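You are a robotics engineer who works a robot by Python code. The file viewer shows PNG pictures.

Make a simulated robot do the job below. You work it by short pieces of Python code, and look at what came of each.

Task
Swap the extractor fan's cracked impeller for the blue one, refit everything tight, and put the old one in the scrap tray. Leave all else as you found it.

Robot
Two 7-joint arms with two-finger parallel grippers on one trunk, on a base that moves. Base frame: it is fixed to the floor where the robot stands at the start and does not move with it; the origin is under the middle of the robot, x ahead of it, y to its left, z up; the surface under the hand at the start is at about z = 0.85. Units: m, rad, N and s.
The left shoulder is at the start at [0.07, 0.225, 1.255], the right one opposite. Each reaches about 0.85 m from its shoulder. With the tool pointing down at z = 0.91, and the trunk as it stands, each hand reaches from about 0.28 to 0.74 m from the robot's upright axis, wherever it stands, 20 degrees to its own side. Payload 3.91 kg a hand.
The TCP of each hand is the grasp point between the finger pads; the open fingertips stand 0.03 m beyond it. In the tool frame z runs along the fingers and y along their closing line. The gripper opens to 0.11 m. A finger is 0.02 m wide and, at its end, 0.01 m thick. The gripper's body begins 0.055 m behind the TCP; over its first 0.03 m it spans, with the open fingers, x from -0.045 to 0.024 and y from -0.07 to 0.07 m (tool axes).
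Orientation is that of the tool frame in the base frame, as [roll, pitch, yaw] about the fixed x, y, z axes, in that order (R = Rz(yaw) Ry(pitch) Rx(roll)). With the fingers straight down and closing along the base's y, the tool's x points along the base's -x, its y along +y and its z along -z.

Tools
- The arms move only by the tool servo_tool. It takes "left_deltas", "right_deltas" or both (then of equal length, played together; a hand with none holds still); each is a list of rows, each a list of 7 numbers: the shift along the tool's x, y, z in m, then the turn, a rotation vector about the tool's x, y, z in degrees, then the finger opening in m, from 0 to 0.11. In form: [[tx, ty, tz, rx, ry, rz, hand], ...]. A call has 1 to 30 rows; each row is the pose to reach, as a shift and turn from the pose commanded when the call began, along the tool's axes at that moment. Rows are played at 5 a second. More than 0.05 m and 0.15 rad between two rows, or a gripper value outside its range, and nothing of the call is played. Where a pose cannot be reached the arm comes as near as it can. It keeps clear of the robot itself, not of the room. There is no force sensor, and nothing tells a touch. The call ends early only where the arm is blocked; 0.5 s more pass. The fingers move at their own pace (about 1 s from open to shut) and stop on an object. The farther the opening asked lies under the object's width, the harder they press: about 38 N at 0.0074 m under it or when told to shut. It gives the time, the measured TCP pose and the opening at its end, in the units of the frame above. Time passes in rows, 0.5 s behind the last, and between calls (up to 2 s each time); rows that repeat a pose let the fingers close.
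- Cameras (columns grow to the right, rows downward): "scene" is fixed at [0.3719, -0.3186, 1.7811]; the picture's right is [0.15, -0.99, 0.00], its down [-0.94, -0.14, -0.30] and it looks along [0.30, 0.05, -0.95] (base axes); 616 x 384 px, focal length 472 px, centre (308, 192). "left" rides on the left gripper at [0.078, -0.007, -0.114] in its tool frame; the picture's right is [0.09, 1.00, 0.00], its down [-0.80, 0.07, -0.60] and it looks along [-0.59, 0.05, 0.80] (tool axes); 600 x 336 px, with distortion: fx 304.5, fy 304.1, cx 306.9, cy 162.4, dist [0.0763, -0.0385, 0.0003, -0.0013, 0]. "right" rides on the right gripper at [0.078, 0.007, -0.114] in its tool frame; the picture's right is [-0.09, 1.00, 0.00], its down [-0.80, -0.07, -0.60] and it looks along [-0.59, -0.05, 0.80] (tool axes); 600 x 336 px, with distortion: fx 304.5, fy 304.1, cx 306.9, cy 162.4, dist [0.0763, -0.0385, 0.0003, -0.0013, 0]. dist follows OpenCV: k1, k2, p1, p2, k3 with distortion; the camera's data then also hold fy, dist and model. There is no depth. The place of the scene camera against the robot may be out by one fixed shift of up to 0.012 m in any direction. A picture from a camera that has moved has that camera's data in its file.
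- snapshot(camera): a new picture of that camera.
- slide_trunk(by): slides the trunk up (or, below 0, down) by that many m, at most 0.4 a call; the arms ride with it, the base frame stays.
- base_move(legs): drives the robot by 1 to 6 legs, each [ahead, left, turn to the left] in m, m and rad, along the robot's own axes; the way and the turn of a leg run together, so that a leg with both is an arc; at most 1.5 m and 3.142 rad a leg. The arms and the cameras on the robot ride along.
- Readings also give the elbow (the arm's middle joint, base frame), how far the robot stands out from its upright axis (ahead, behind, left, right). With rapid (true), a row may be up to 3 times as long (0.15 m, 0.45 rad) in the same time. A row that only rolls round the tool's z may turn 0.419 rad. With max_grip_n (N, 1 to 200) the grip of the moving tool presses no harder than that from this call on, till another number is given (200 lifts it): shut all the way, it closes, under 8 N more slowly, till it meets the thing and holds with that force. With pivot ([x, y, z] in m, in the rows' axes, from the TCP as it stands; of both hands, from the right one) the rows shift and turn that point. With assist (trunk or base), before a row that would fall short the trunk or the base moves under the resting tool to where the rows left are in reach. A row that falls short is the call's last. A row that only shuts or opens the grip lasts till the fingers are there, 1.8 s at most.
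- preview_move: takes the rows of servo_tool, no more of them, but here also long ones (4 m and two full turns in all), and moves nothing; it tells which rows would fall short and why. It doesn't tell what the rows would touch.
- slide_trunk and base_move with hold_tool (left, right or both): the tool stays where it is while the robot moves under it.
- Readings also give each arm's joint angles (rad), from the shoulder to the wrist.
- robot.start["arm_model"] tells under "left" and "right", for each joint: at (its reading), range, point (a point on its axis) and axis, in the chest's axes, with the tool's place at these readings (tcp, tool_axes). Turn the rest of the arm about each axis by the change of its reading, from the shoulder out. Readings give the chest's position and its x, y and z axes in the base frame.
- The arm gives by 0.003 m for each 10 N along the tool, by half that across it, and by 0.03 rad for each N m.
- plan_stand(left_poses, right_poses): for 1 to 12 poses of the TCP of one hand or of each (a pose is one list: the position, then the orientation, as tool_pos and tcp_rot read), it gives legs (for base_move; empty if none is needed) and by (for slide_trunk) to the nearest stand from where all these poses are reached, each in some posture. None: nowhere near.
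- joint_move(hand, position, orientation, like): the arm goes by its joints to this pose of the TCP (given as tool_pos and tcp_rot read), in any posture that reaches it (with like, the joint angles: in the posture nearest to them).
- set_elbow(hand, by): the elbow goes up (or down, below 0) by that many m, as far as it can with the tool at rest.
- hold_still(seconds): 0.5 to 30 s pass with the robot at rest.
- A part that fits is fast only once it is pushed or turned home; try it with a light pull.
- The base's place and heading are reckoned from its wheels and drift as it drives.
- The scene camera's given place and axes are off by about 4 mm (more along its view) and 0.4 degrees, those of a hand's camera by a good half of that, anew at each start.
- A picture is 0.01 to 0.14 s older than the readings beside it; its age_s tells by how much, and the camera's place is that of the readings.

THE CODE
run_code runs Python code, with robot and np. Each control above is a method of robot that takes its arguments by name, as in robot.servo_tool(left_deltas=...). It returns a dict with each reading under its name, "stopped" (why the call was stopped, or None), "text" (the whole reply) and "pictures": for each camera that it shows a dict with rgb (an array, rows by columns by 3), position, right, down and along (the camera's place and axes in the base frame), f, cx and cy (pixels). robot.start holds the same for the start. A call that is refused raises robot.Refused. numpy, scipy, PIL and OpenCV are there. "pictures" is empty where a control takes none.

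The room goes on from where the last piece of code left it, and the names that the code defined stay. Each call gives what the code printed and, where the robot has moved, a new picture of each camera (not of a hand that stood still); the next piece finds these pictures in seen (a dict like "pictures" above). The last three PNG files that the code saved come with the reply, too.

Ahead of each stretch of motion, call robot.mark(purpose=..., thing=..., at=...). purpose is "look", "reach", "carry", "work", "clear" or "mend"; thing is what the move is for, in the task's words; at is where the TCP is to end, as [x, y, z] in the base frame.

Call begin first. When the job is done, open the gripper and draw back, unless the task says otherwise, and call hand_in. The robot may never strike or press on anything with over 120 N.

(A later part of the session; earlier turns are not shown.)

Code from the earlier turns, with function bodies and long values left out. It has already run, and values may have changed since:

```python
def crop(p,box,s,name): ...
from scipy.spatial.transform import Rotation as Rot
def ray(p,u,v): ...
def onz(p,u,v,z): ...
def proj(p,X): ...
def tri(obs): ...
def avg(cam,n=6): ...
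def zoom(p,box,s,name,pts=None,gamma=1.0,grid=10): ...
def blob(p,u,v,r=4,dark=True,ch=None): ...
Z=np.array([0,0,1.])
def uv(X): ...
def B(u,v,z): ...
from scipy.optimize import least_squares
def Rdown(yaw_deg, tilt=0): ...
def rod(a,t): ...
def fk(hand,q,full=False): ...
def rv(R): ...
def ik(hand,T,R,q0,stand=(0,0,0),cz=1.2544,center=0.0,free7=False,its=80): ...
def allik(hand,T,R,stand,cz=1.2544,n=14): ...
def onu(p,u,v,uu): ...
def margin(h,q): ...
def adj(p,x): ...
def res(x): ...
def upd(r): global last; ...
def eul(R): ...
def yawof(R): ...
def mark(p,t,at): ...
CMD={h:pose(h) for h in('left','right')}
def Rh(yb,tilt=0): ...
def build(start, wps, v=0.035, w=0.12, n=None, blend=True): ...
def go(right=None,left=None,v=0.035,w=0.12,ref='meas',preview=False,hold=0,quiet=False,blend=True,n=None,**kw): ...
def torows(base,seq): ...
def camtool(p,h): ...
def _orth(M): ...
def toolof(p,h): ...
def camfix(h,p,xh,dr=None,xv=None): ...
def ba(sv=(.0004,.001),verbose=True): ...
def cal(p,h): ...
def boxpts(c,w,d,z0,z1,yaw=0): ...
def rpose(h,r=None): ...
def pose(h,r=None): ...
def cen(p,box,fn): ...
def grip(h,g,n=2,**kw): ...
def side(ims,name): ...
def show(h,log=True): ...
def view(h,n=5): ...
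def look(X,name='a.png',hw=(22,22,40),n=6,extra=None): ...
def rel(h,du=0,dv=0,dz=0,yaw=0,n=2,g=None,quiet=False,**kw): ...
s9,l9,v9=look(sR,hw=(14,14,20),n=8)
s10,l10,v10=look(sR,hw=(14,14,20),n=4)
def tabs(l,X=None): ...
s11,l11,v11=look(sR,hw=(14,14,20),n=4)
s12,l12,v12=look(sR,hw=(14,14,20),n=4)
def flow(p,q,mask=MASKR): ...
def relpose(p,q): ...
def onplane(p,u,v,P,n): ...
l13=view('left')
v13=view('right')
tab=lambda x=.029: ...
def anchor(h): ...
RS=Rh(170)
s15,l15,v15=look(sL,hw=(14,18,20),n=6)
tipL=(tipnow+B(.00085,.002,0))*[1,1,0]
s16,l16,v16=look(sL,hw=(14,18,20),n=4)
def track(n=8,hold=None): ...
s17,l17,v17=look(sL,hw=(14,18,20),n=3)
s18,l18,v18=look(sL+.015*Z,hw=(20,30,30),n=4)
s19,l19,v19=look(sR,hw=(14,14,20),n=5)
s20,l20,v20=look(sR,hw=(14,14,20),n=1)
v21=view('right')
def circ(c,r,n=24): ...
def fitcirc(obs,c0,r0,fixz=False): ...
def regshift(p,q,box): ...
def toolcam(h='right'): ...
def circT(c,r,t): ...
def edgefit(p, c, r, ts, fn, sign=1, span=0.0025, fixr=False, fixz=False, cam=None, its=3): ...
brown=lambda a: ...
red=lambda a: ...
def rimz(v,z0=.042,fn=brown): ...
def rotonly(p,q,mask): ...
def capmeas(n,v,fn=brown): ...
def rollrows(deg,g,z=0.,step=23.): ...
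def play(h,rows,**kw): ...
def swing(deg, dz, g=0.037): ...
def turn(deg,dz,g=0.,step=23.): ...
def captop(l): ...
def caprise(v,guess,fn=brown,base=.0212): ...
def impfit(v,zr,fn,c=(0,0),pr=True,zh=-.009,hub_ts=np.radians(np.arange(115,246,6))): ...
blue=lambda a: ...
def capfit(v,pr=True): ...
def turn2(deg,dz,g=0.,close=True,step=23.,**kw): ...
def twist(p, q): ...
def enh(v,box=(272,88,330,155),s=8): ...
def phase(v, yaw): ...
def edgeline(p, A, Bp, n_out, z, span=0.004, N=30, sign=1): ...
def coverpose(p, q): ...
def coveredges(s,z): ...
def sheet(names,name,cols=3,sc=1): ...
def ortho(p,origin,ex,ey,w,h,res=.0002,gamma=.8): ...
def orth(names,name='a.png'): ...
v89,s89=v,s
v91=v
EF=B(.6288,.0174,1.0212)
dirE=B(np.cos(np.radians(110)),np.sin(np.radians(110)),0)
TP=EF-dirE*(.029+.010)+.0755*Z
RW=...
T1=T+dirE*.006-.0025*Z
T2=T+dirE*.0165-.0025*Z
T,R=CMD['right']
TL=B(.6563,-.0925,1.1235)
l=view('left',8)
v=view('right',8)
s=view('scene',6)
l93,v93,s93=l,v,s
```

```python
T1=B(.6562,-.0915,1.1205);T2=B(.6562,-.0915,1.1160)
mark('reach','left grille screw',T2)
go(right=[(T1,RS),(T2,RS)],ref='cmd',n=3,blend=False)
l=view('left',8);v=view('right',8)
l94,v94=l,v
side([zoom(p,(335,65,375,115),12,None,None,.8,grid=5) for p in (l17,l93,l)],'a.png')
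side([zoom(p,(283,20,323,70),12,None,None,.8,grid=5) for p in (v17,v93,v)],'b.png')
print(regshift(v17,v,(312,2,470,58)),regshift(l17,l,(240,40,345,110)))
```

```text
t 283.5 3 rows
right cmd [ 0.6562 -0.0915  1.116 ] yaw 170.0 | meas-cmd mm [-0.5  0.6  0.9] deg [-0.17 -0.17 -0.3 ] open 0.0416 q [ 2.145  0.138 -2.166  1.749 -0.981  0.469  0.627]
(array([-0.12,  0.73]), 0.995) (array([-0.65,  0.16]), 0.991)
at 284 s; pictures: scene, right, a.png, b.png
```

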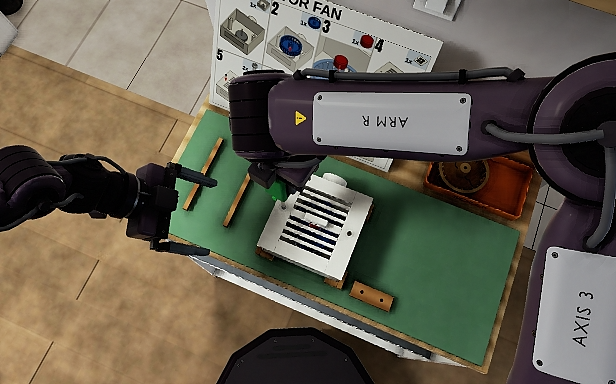

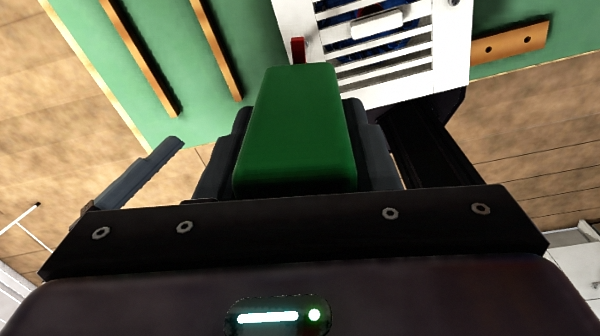

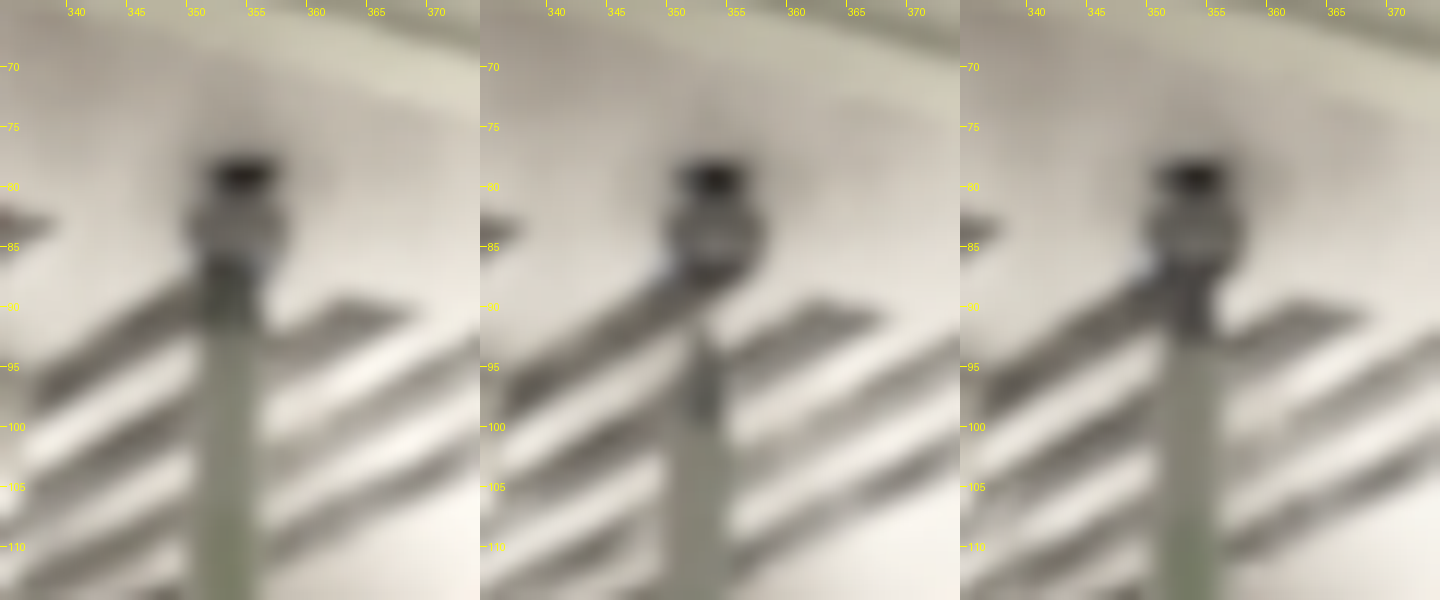

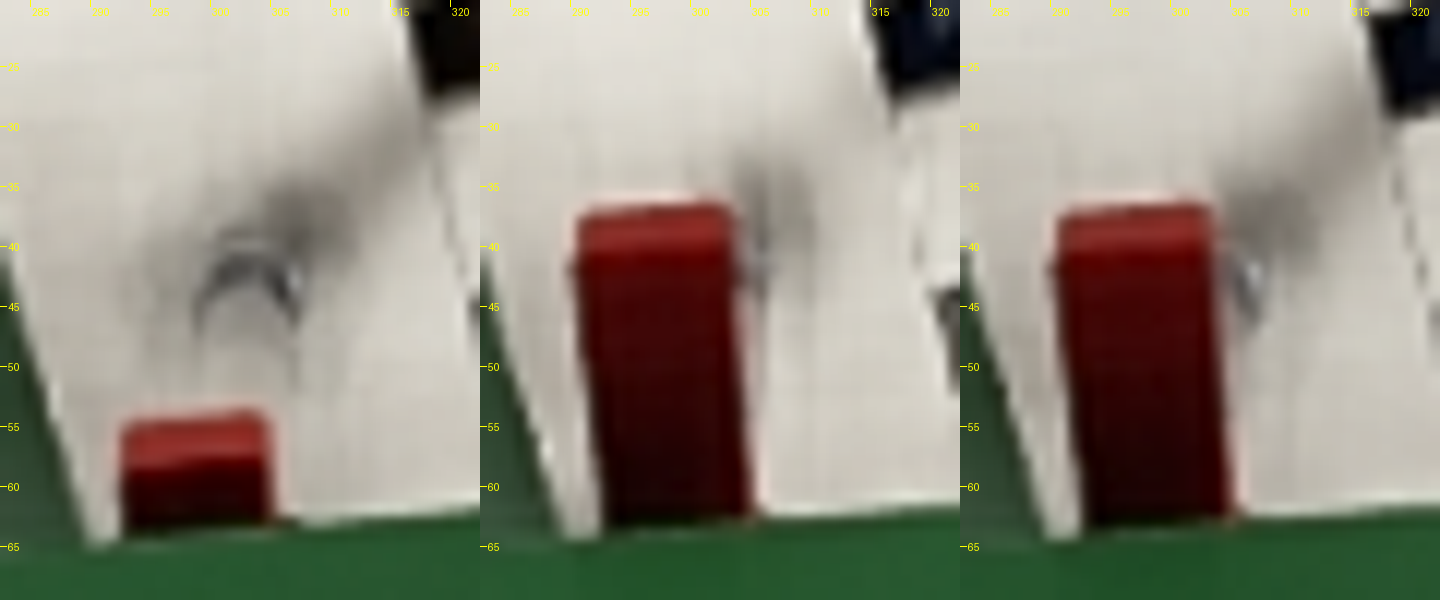

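```python
T,R=CMD['right']
mark('work','left grille screw',B(.6562,-.0915,1.1075))
zs=[1.1135,1.1112,1.1102,1.1098,1.1094,1.109,1.1086,1.1082,1.1078,1.1074,1.107,1.1068,1.1068,1.1068]
play('right',[[0,0,T[2]-z,0,0,0,0.] for z in zs]);show('right')
l=view('left',4);v=view('right',4)
l95,v95=l,v
relpose(v94,v)
side([zoom(p,(335,65,375,115),12,None,None,.8,grid=5) for p in (l16,l94,l)],'a.png')
side([zoom(p,(283,20,323,70),12,None,None,.8,grid=5) for p in (v16,v94,v)],'b.png')
```

```text
right cmd [ 0.6562 -0.0915  1.1068] yaw 170.0 | meas-cmd mm [-0.   0.8  5.2] deg [-0.27 -0.17 -0.32] open 0.0416 q [ 2.133  0.131 -2.169  1.737 -0.981  0.464  0.623]
59 shift mm [-0.61 -0.66 -6.42] rot deg [ 0.24 -0.02  0.43] med 0.38
at 292 s; pictures: scene, right, a.png, b.png
```

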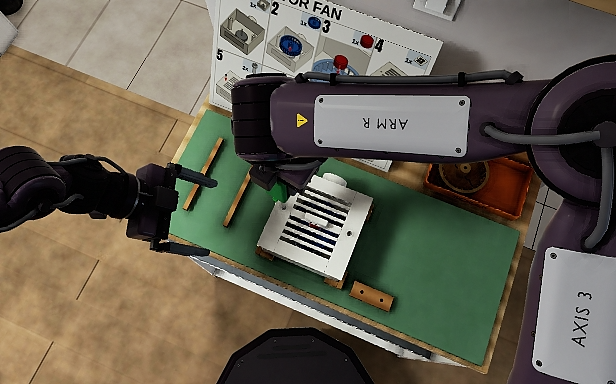

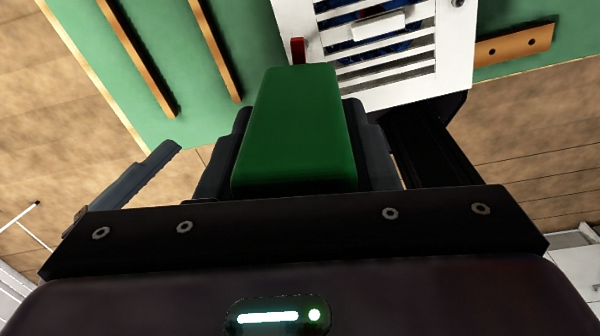

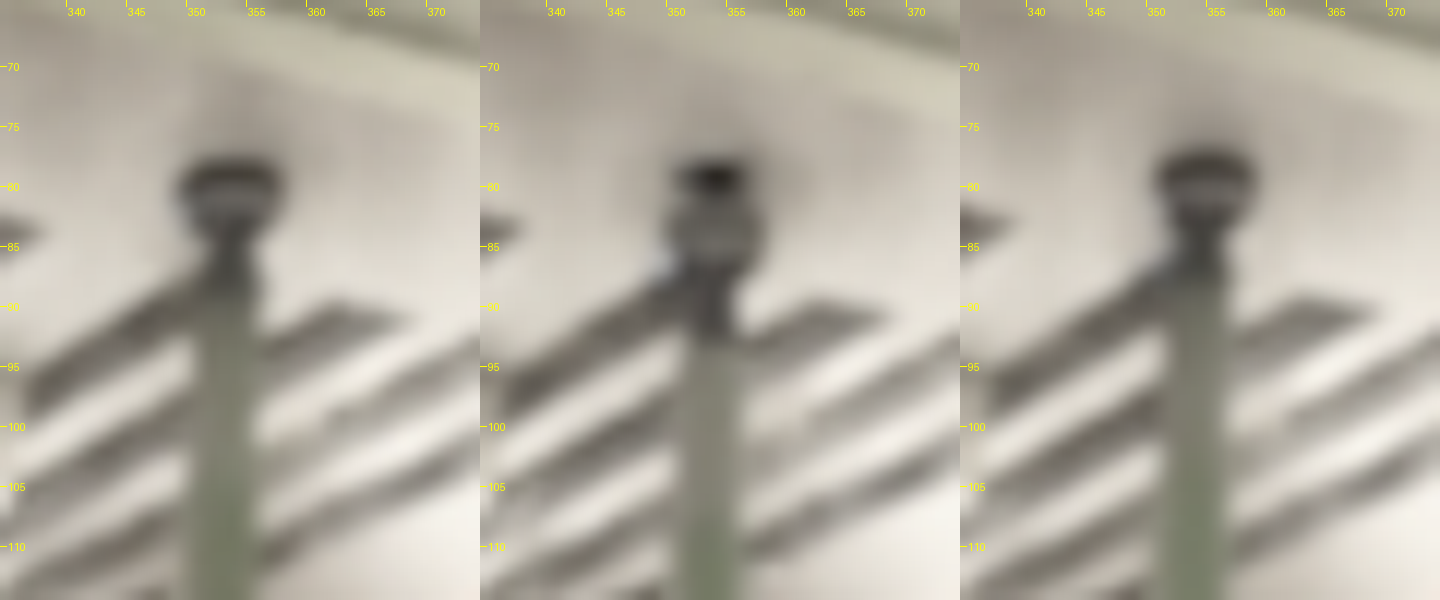

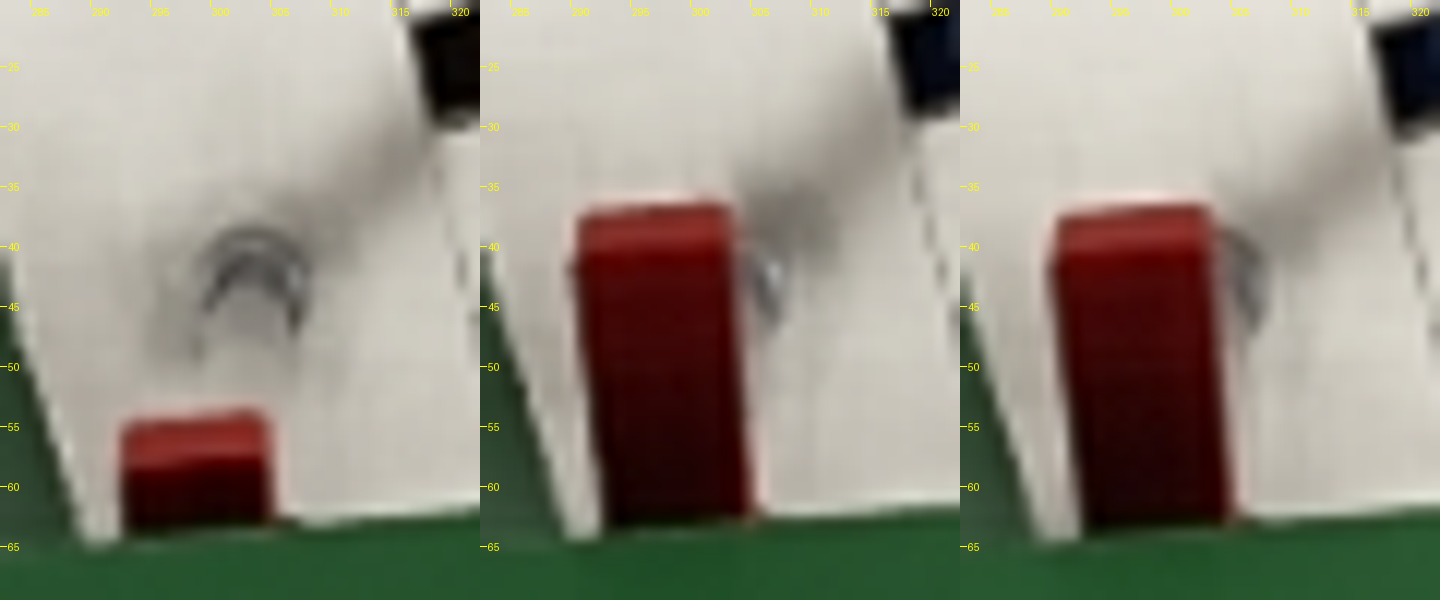

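```python
def relpose2(p,q,part):
    f,f2=flow(p,q);X=[];keep=[]
    for i,(u,v_) in enumerate(f):
        P=onz(p,u,v_,.9335);w=uv(P);g=(.565<w[0]<.742 and -.247<w[1]<-.07)
        if not g:
            P=onz(p,u,v_,.856);w=uv(P)
            if w[0]<.515 or w[1]>.19 or w[1]<-.565: P=onz(p,u,v_,0.)
        if g==(part=='grille'): X.append(P);keep.append(i)
    X=np.array(X);f2=f2[keep]
    def r(x):
        R=Rot.from_rotvec(x[3:]).as_matrix();c=dict(p);c['position']=p['T']+x[:3]+R@(p['position']-p['T'])
        for k in('right','down','along'):c[k]=R@p[k]
        return np.r_[(proj(c,X)-f2).ravel(),x[3:5]*(100 if part=='grille' else 0)]
    s=least_squares(r,np.zeros(6),loss='cauchy',f_scale=.2,x_scale=.001)
    print(part,len(X),'shift mm',np.round(uv(s.x[:3])*1000,2),'rot deg',np.round(np.degrees(uv(s.x[3:])),2),'med',np.median(np.abs(s.fun)).round(2));return s.x
for a_,b_ in ((v94,v95),(v10,v11),(v10,v12),(v9,v12)):
    relpose2(a_,b_,'room');relpose2(a_,b_,'grille');print()
s=cal(seen['scene'],'scene');coveredges(s93,.9335);coveredges(s,.9335)
v=cal(seen['right'],'right');relpose2(v94,v,'room');
show('right')
```

```text
room 30 shift mm [-1.58 -0.13 -6.47] rot deg [ 0.13 -0.24  0.42] med 0.75
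grille 29 shift mm [-0.79  0.1  -6.9 ] rot deg [-0.01 -0.01  0.57] med 0.2

room 20 shift mm [ 0.21  0.09 -0.08] rot deg [-0.04  0.03  0.02] med 0.09
grille 38 shift mm [-0.03  0.06 -0.25] rot deg [-0.01  0.    0.03] med 0.05

room 20 shift mm [ 2.57 -0.15  3.17] rot deg [-0.25  0.12  0.65] med 0.36
grille 38 shift mm [-0.06 -0.04 -1.87] rot deg [-0.02  0.02  0.7 ] med 0.11

room 26 shift mm [ 0.69  2.26 -6.77] rot deg [-0.35  0.23  0.89] med 0.24
grille 38 shift mm [-0.39  0.92 -7.48] rot deg [-0.03  0.07  0.74] med 0.13

left [0.97 0.04] right [-0.27  0.  ] back [ 0.26 -0.25] front [ 0.35 -0.06]  -> v 0.62  u -0.05
left [1.02 0.02] right [-0.35  0.1 ] back [ 0.24 -0.38] front [ 0.38 -0.04]  -> v 0.68  u -0.07
room 30 shift mm [-0.97 -0.54 -7.49] rot deg [ 0.27 -0.04  0.24] med 0.8
right cmd [ 0.6562 -0.0915  1.1068] yaw 170.0 | meas-cmd mm [-0.4  0.1  4.2] deg [-0.12 -0.14 -0.14] open 0.0416 q [ 2.133  0.131 -2.169  1.737 -0.981  0.464  0.623]
at 294 s; pictures: none, as the robot has not moved
```

```python
rel('right',dz=-1.5,n=2,hold=2)
v=view('right',2);v96=v
relpose2(v94,v,'grille');relpose2(v95,v,'grille')
print('baselines');relpose2(v9,v10,'grille');relpose2(v15,v16,'grille');relpose2(v93,v94,'grille');relpose2(v15,v17,'grille');
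```

```text
t 297.1 4 rows
right cmd [ 0.6562 -0.0915  1.1053] yaw 170.0 | meas-cmd mm [-0.5 -0.2  4.3] deg [ 0.15 -0.15  0.07] open 0.0422 q [ 2.126  0.138 -2.173  1.747 -0.97   0.449  0.618]
grille 29 shift mm [-1.04  0.59 -8.75] rot deg [-0.01  0.    0.39] med 0.17
grille 23 shift mm [-0.32  0.31 -1.91] rot deg [ 0.02 -0.02 -0.21] med 0.07
baselines
grille 38 shift mm [-0.47  1.08 -5.9 ] rot deg [ 0.01  0.05 -0.02] med 0.07
grille 32 shift mm [ 0.36  1.17 -9.97] rot deg [ 0.01 -0.   -0.64] med 0.18
grille 28 shift mm [ 0.32  1.49 -5.9 ] rot deg [-0.02  0.01 -0.13] med 0.16
grille 32 shift mm [ 0.24  1.18 -5.5 ] rot deg [ 0.07 -0.02 -0.87] med 0.19
at 299 s; pictures: scene
```

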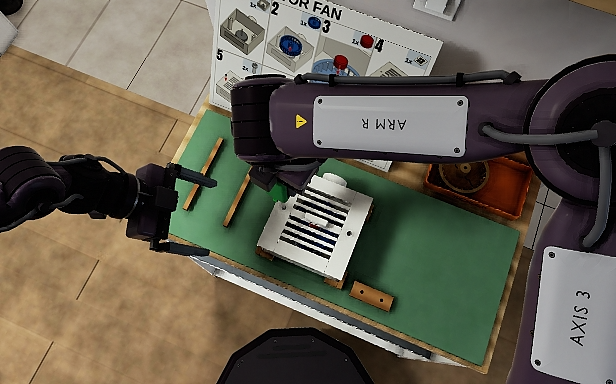

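```python
T,R=CMD['right']
TR=B(.6556,-.2240,1.1235)
mark('reach','right grille screw',TR)
go(right=[(B(.6562,-.0915,1.127),RS)],ref='cmd',n=2,quiet=True)
go(right=[(B(.6562,-.105,1.141),RS),(B(.6556,-.210,1.141),RS),(B(.6556,-.2240,1.133),RS),(TR,RS)],ref='cmd',v=.03)
l=view('left',8);v=view('right',8);s=view('scene',6)
l97,v97,s97=l,v,s
coveredges(s,.9335)
side([zoom(p,(286,102,316,142),15,None,None,.8,grid=5) for p in (l10,l19,l20,l)],'a.png')
side([zoom(p,(283,20,323,70),12,None,None,.8,grid=5) for p in (v10,v19,v20,v)],'b.png')
side([zoom(p,(190,30,430,210),3.5,None,None,.8,grid=20) for p in (v93,v)],'c.png')
```

```text
t 303.7 8 rows
right cmd [ 0.6556 -0.224   1.1235] yaw 170.0 | meas-cmd mm [ 0.1 -1.1 -1.3] deg [ 0.23 -0.03 -0.03] open 0.0424 q [ 2.262  0.562 -2.239  2.15  -1.042  0.337  0.529]
left [ 1.16 -0.1 ] right [-0.15  0.54] back [0.73 2.63] front [0.51 0.17]  -> v 0.66  u 0.11
at 304 s; pictures: scene, right, a.png, b.png, c.png
```

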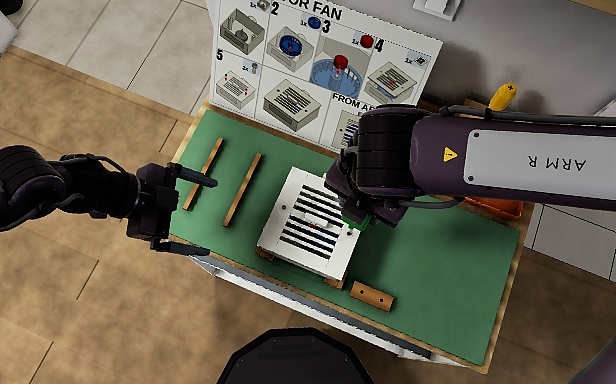

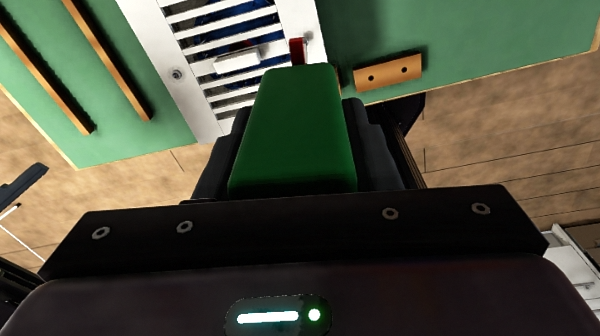

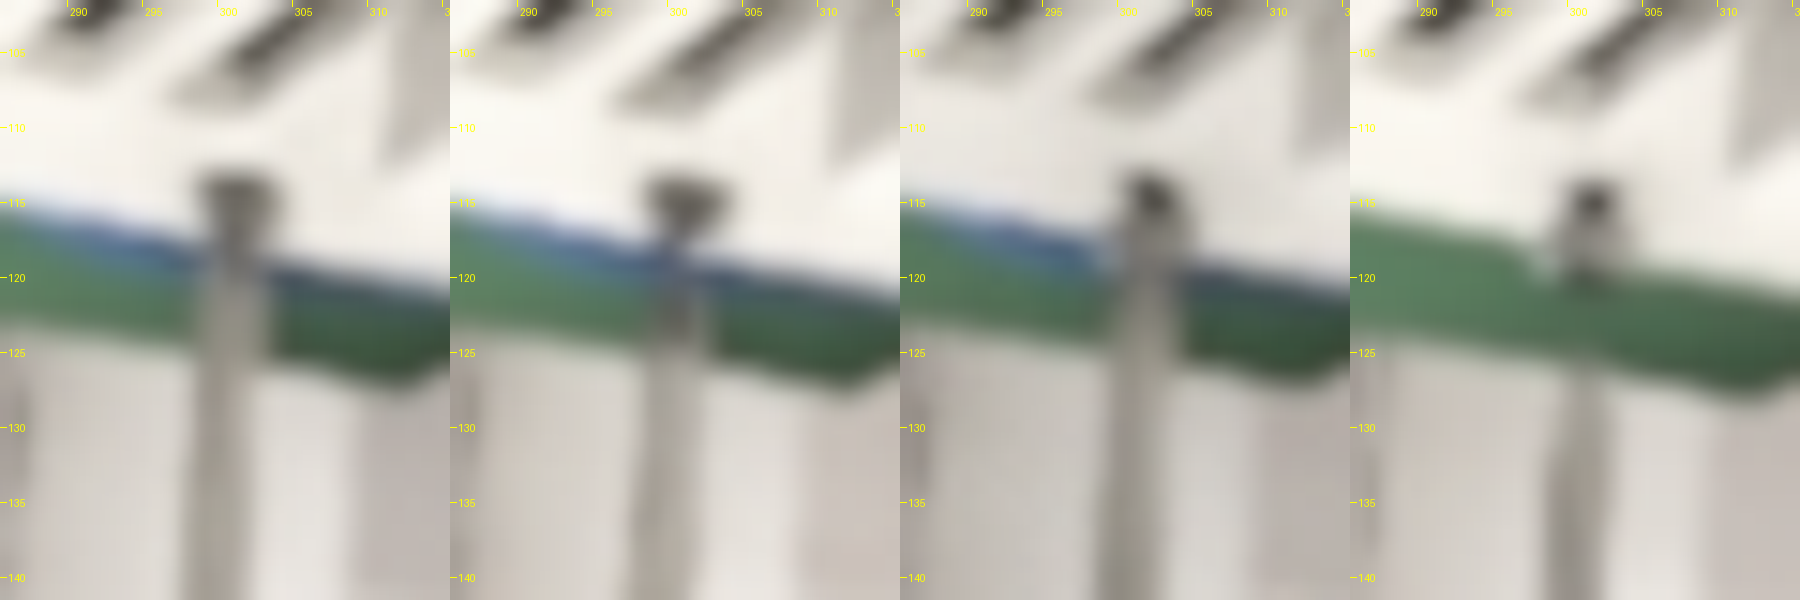

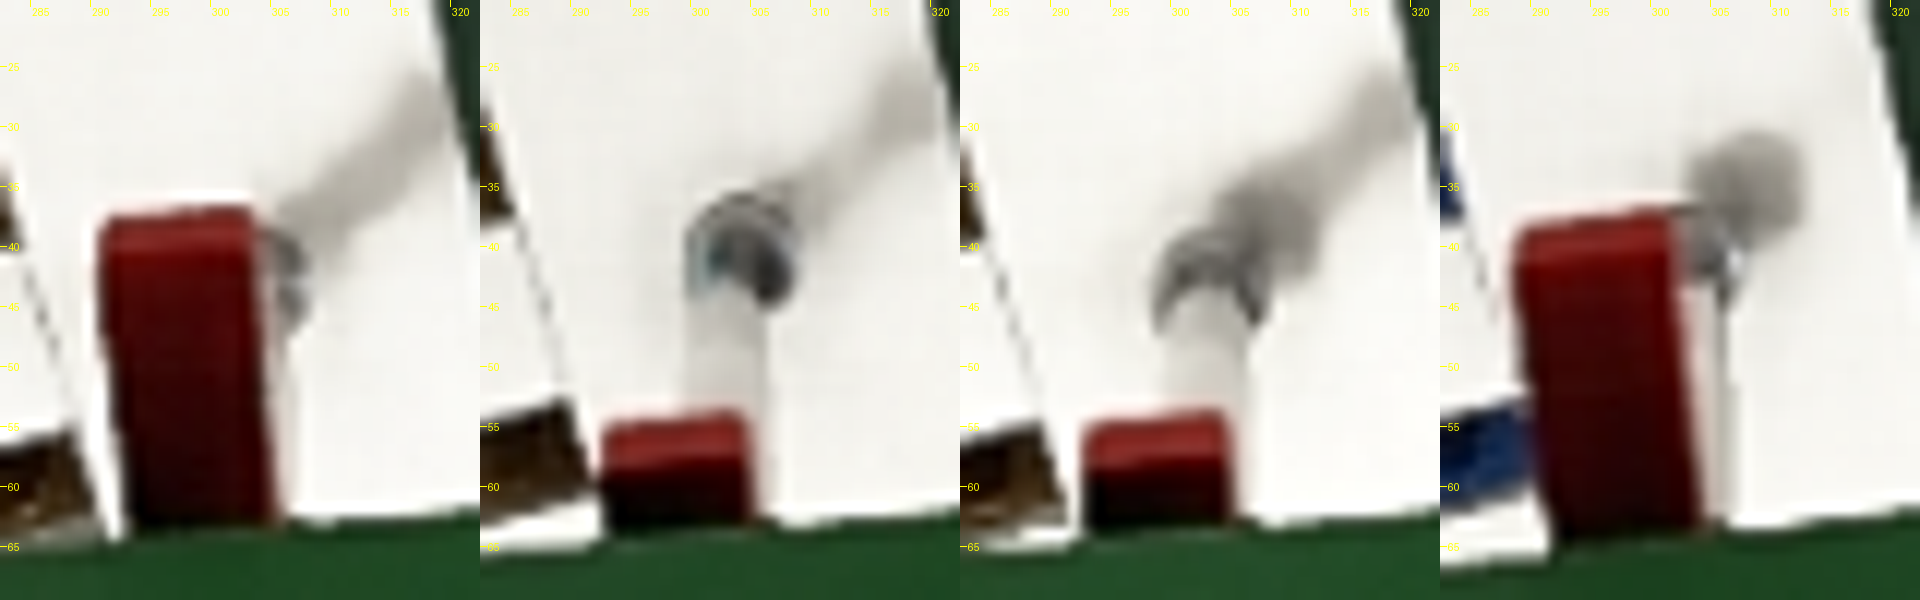

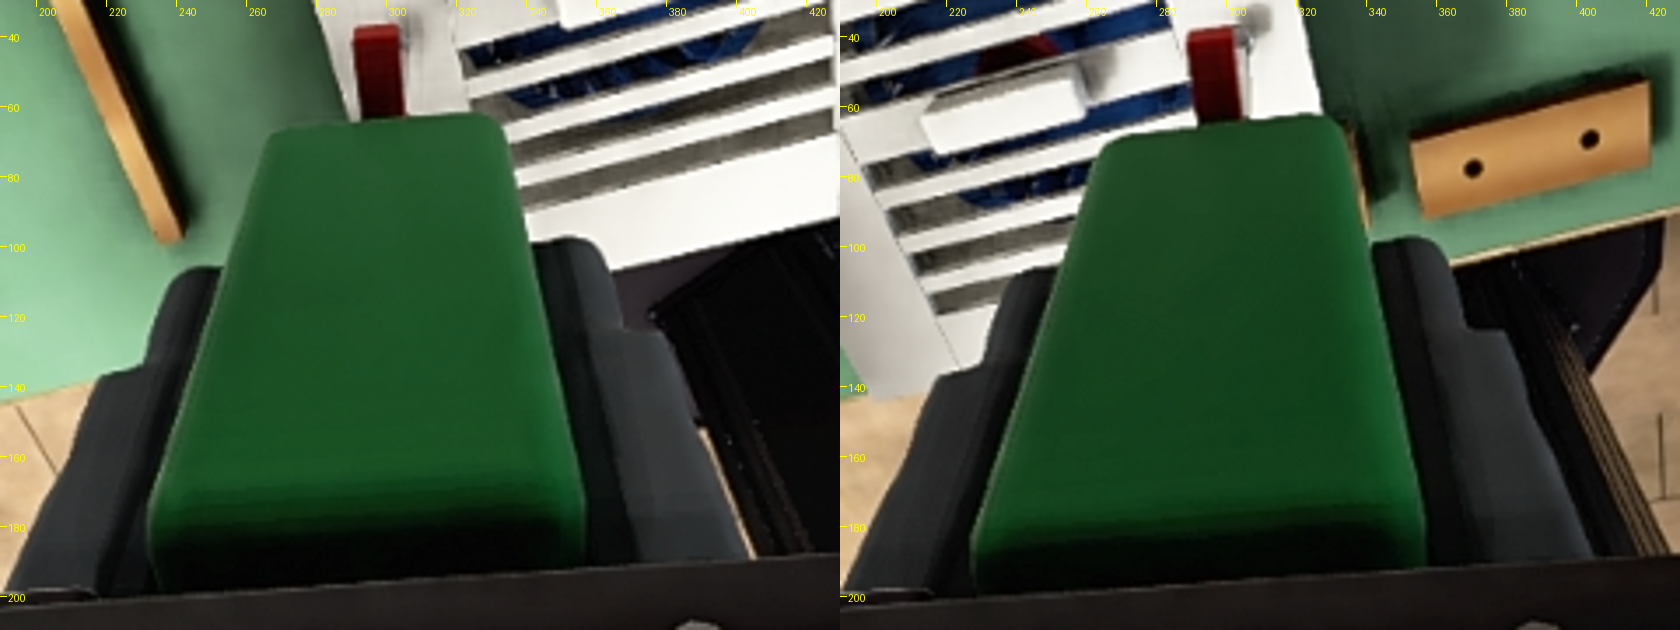

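```python
T2=B(.6556,-.2240,1.1135)
mark('reach','right grille screw',T2)
go(right=[(T2,RS)],ref='cmd',n=3)
l=view('left',8);v=view('right',8)
l98,v98=l,v
side([zoom(p,(286,102,316,142),15,None,None,.8,grid=5) for p in (l20,l97,l)],'a.png')
side([zoom(p,(283,20,323,70),12,None,None,.8,grid=5) for p in (v20,v97,v)],'b.png')
side([zoom(p,(335,65,375,115),12,None,None,.8,grid=5) for p in (l12,l93,l)],'c.png')
```

```text
t 304.5 3 rows
right cmd [ 0.6556 -0.224   1.1135] yaw 170.0 | meas-cmd mm [-1.4 -0.5 -0.6] deg [ 0.05  0.05 -0.02] open 0.0424 q [ 2.236  0.553 -2.246  2.143 -1.031  0.316  0.527]
at 304 s; pictures: scene, right, a.png, b.png, c.png
```

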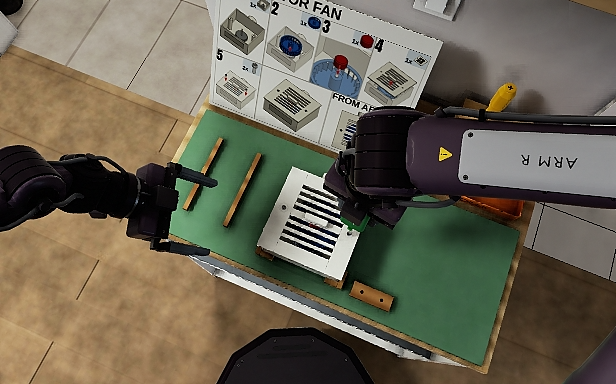

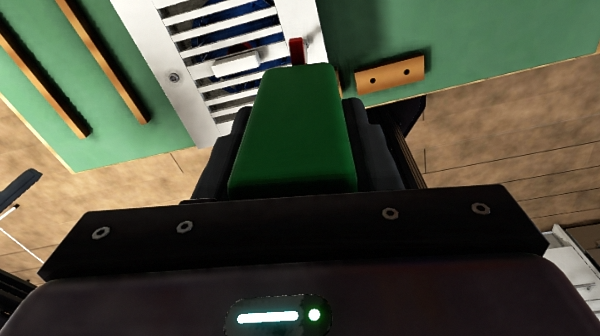

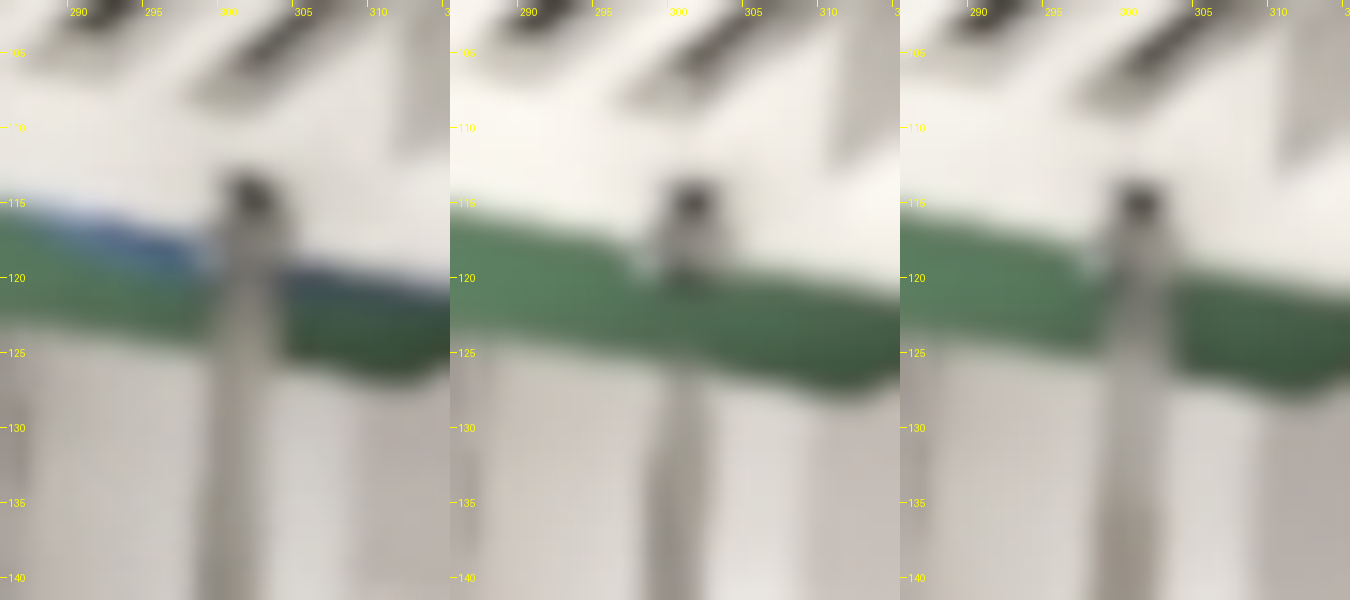

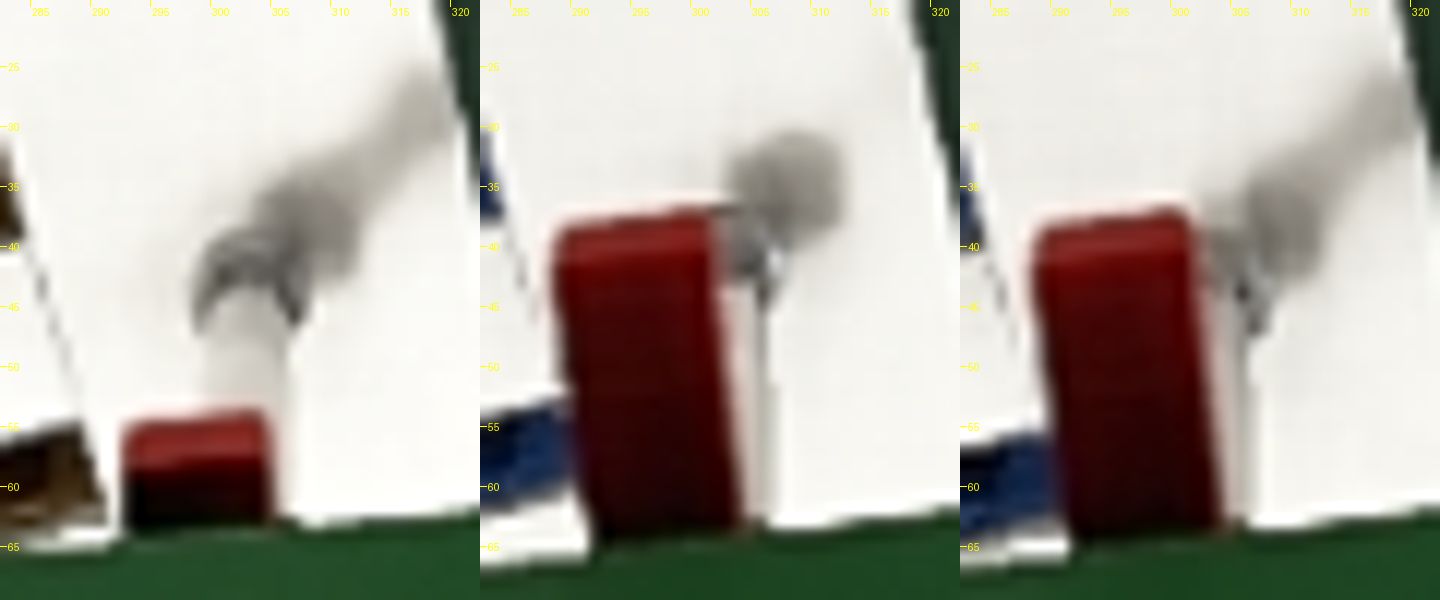

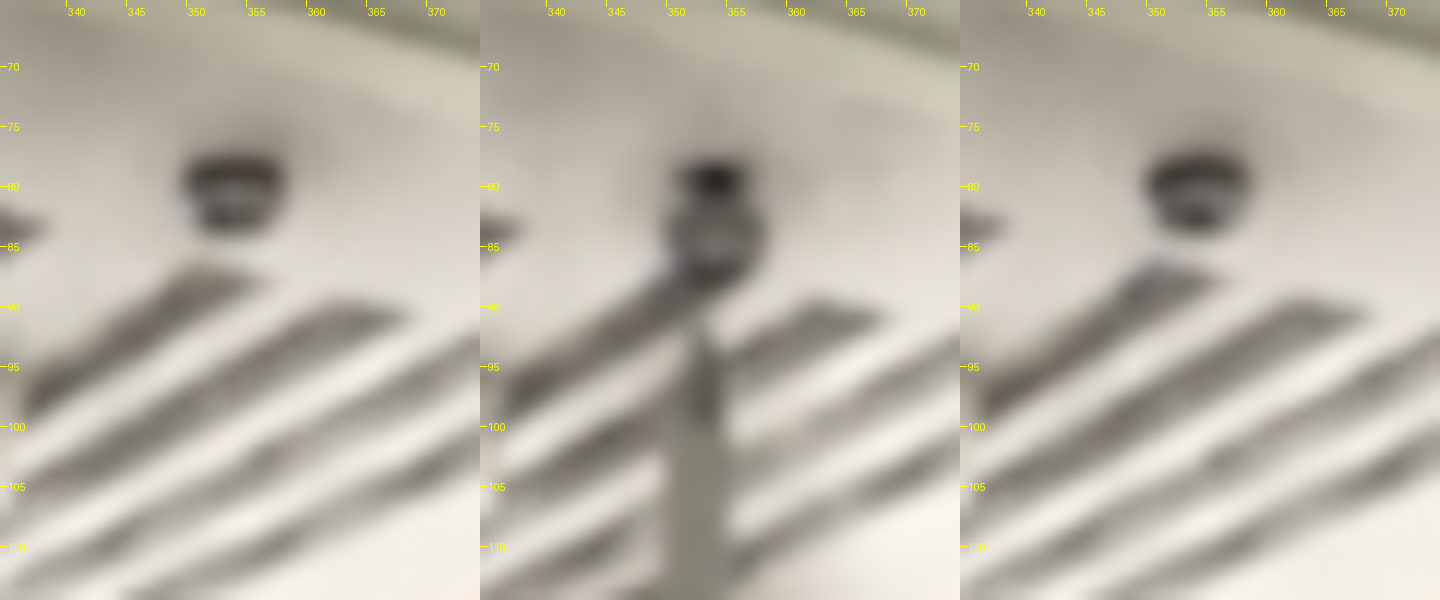

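```python
T,R=CMD['right']
mark('work','right grille screw',B(.6556,-.2240,1.104))
zs=[1.1105,1.1078,1.1066,1.1062,1.1058,1.1054,1.105,1.1046,1.1042,1.1038,1.1034,1.103,1.103,1.103,1.103,1.103]
r=play('right',[[0,0,T[2]-z,0,0,0,0.] for z in zs])
v99=view('right',1);l99=view('left',1)
x=relpose2(v98,v99,'grille');print(r['time_s'],r['right_opening'],np.round(uv(pose('right')[0]-CMD['right'][0])*1000,1))
if np.degrees(x[5])>.33 and x[2]<-.005:
    mark('clear','right grille screw',B(.6556,-.2240,1.135))
    go(right=[(B(.6556,-.2240,1.135),RS)],ref='cmd',n=3)
    l=view('left',8);v=view('right',8)
else: l,v=l99,v99
l100,v100=l,v
side([zoom(p,(286,102,316,142),15,None,None,.8,grid=5) for p in (l10,l98,l99,l)],'a.png')
side([zoom(p,(283,20,323,70),12,None,None,.8,grid=5) for p in (v10,v98,v99,v)],'b.png')
```

```text
grille 44 shift mm [-0.4  -0.32 -5.71] rot deg [-0.01  0.07  1.88] med 0.13
307.7 0.0421 [-1.1 -1.3  6.5]
t 310.0 3 rows
right cmd [ 0.6556 -0.224   1.135 ] yaw 170.0 | meas-cmd mm [-0.8  1.   3.9] deg [-0.06 -0.02  0.78] open 0.0421 q [ 2.239  0.595 -2.152  2.143 -1.133  0.361  0.496]
at 310 s; pictures: scene, right, a.png, b.png
```

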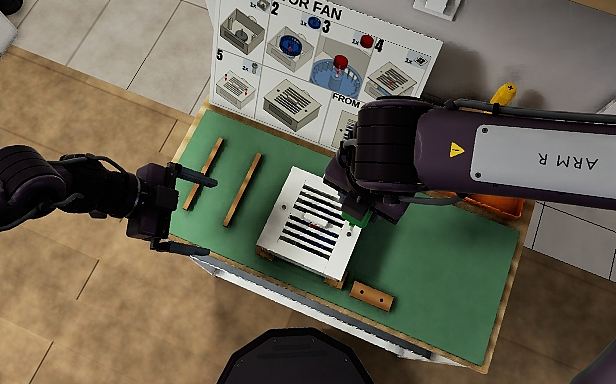

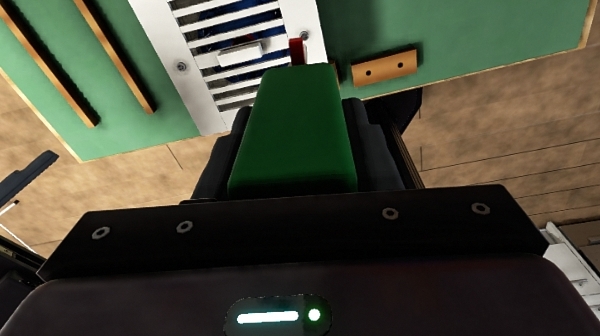

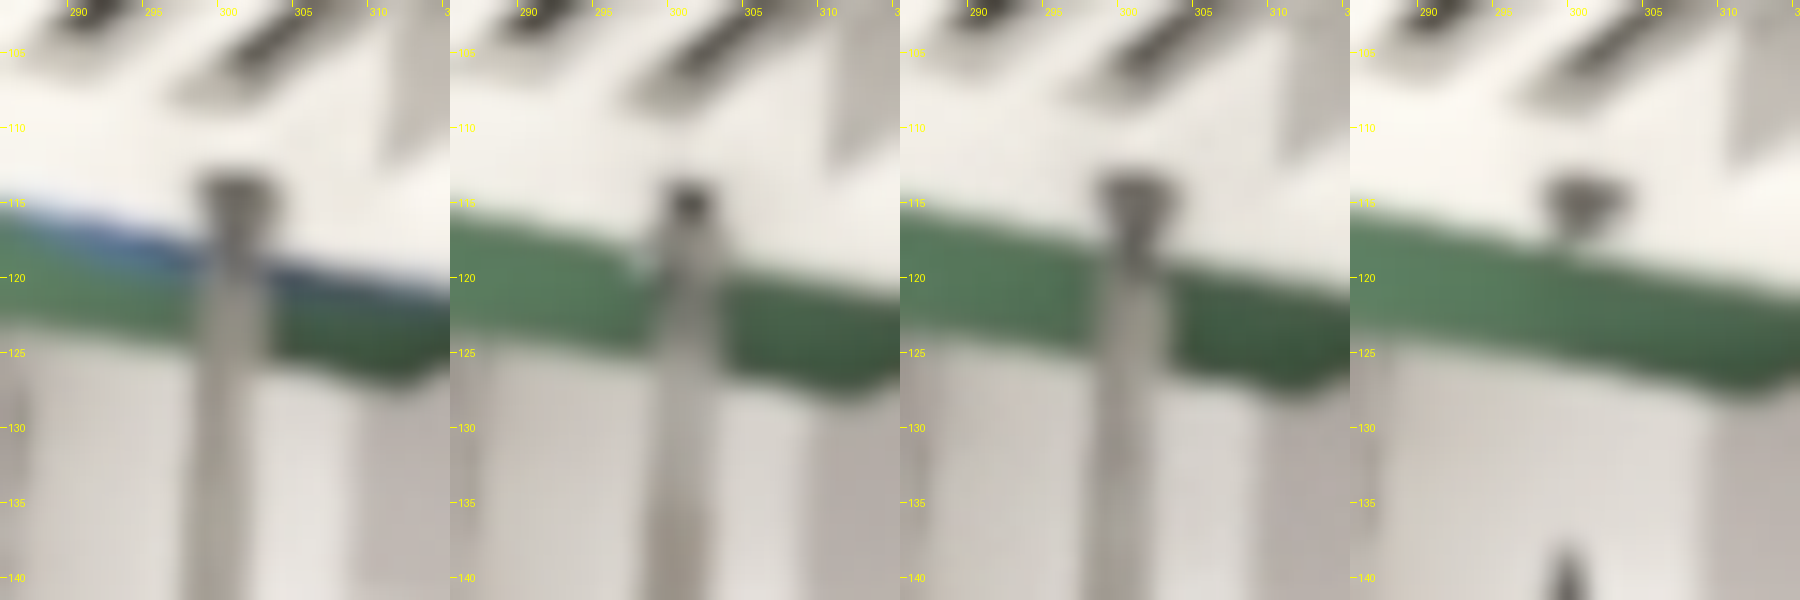

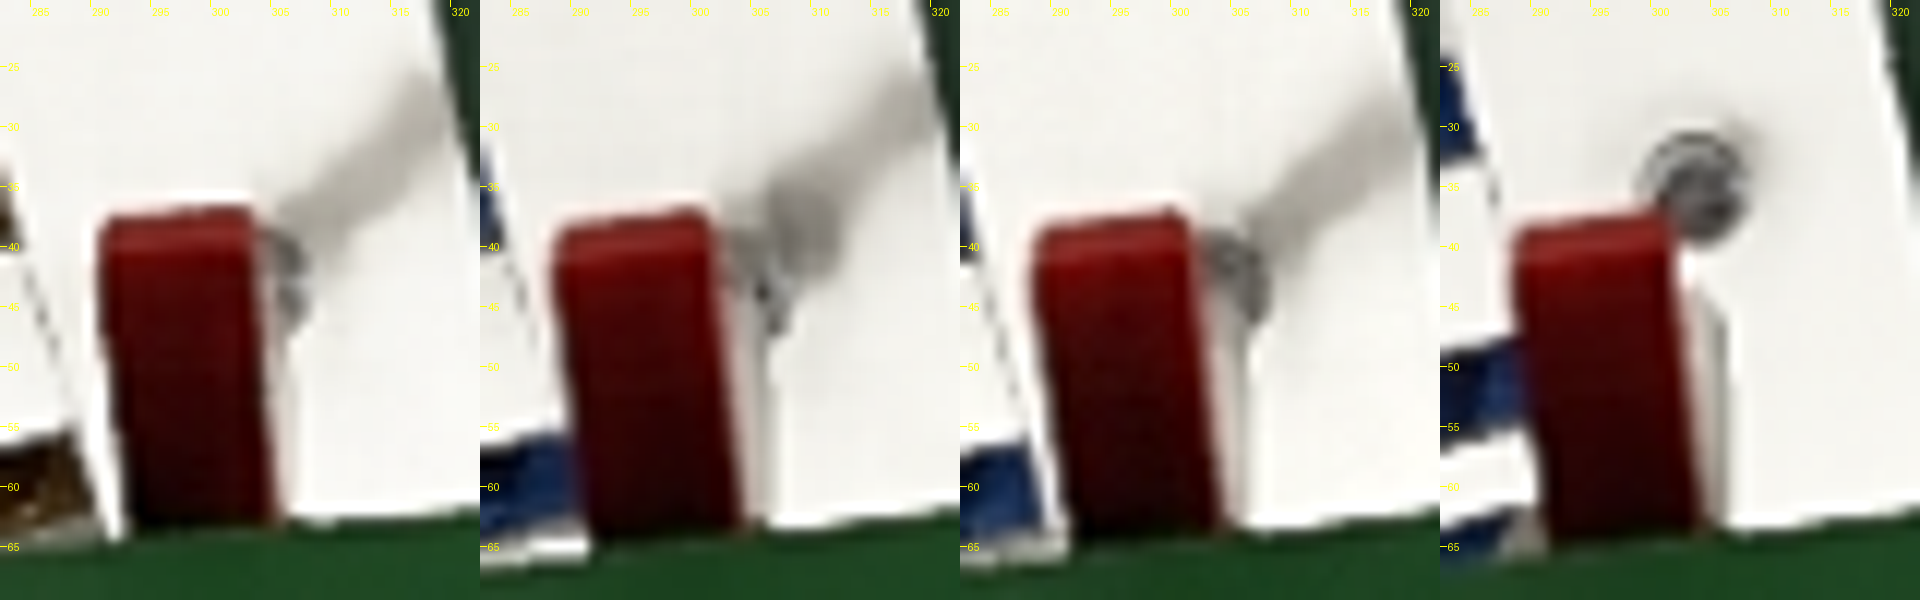

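```python
s=view('scene',6);coveredges(s,.9335)
anchor('right')
HV=B(.9830,-.4835,1.102)
mark('carry','screwdriver',HV)
RW=[(B(.76,-.33,1.142),Rh(85)),(B(.90,-.44,1.127),Rh(15)),(B(.975,-.480,1.113),Rh(0)),(HV,Rh(0))]
go(right=RW,ref='cmd')
v=view('right',8);v101=v
s=view('scene',6);s101=s;coveredges(s,.9335)
side([zoom(p,(280,20,330,75),12,None,None,.7,grid=5) for p in (v21,v)],'a.png')
```

```text
left [ 1.53 -0.56] right [-0.42  0.75] back [-0.59 -1.07] front [0.42 0.71]  -> v 0.97  u -0.50
right cmd [ 0.6556 -0.224   1.135 ] yaw 170.0 | meas-cmd mm [-0.8  1.   3.9] deg [-0.06 -0.02  0.78] open 0.0421 q [ 2.239  0.595 -2.152  2.143 -1.133  0.361  0.496]
t 316.9 28 rows
right cmd [ 0.983  -0.4835  1.102 ] yaw -0.0 | meas-cmd mm [ 0.3 -0.   1.3] deg [ 0.12 -0.01  0.28] open 0.0421 q [ 1.85   0.702 -2.361  0.719 -1.309  0.592  2.018]
left [ 1.53 -0.59] right [-0.42  0.72] back [-0.63 -0.88] front [0.42 0.7 ]  -> v 0.98  u -0.53
at 317 s; pictures: scene, right, a.png
```

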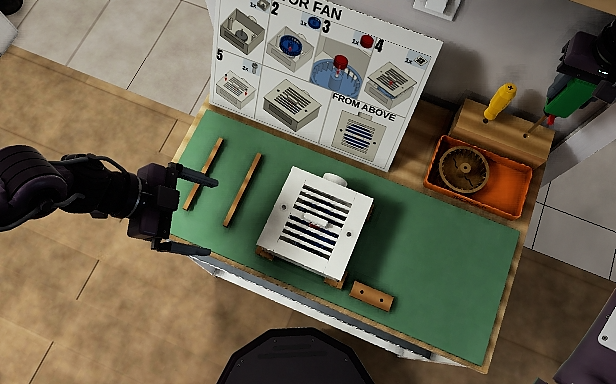

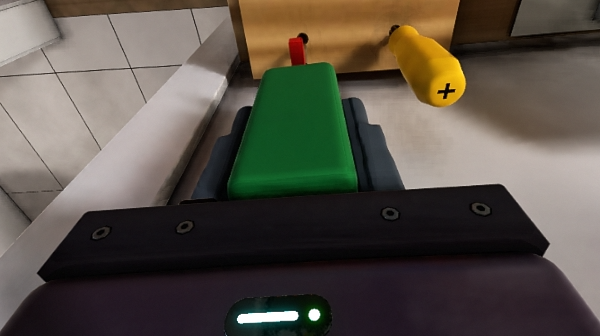

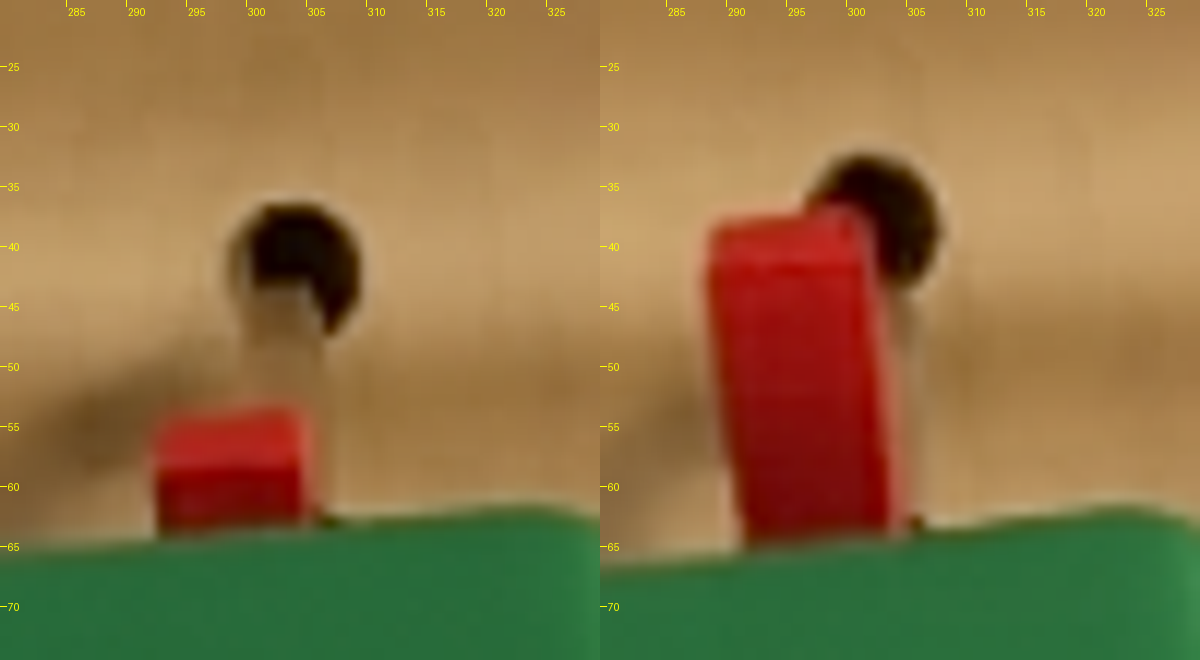

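```python
TD=B(.9812,-.4840,1.0290)
mark('carry','screwdriver',TD)
go(right=[(B(.9810,-.4842,1.097),Rh(0)),(B(.9812,-.4841,1.08),Rh(0)),(TD,Rh(0))],ref='cmd',v=.018,blend=False)
v=view('right',8);v102=v
s=view('scene',8);s102=s
side([zoom(p,(190,0,560,210),2.6,None,None,.8,grid=20) for p in (v91,v)],'a.png')
side([zoom(p,(510,70,600,160),7,None,None,.7,grid=10) for p in (s89,s)],'b.png')
print(uv(v91['T']),uv(v['T']))
```

```text
t 319.1 7 rows
right cmd [ 0.9812 -0.484   1.029 ] yaw -0.0 | meas-cmd mm [ 0.3 -0.6 -0.4] deg [ 0.06 -0.25  0.32] open 0.0421 q [ 1.684  0.716 -2.286  0.705 -1.176  0.532  2.072]
[ 0.9822 -0.4836  1.0318] [ 0.9815 -0.4846  1.0286]
at 319 s; pictures: scene, right, a.png, b.png
```

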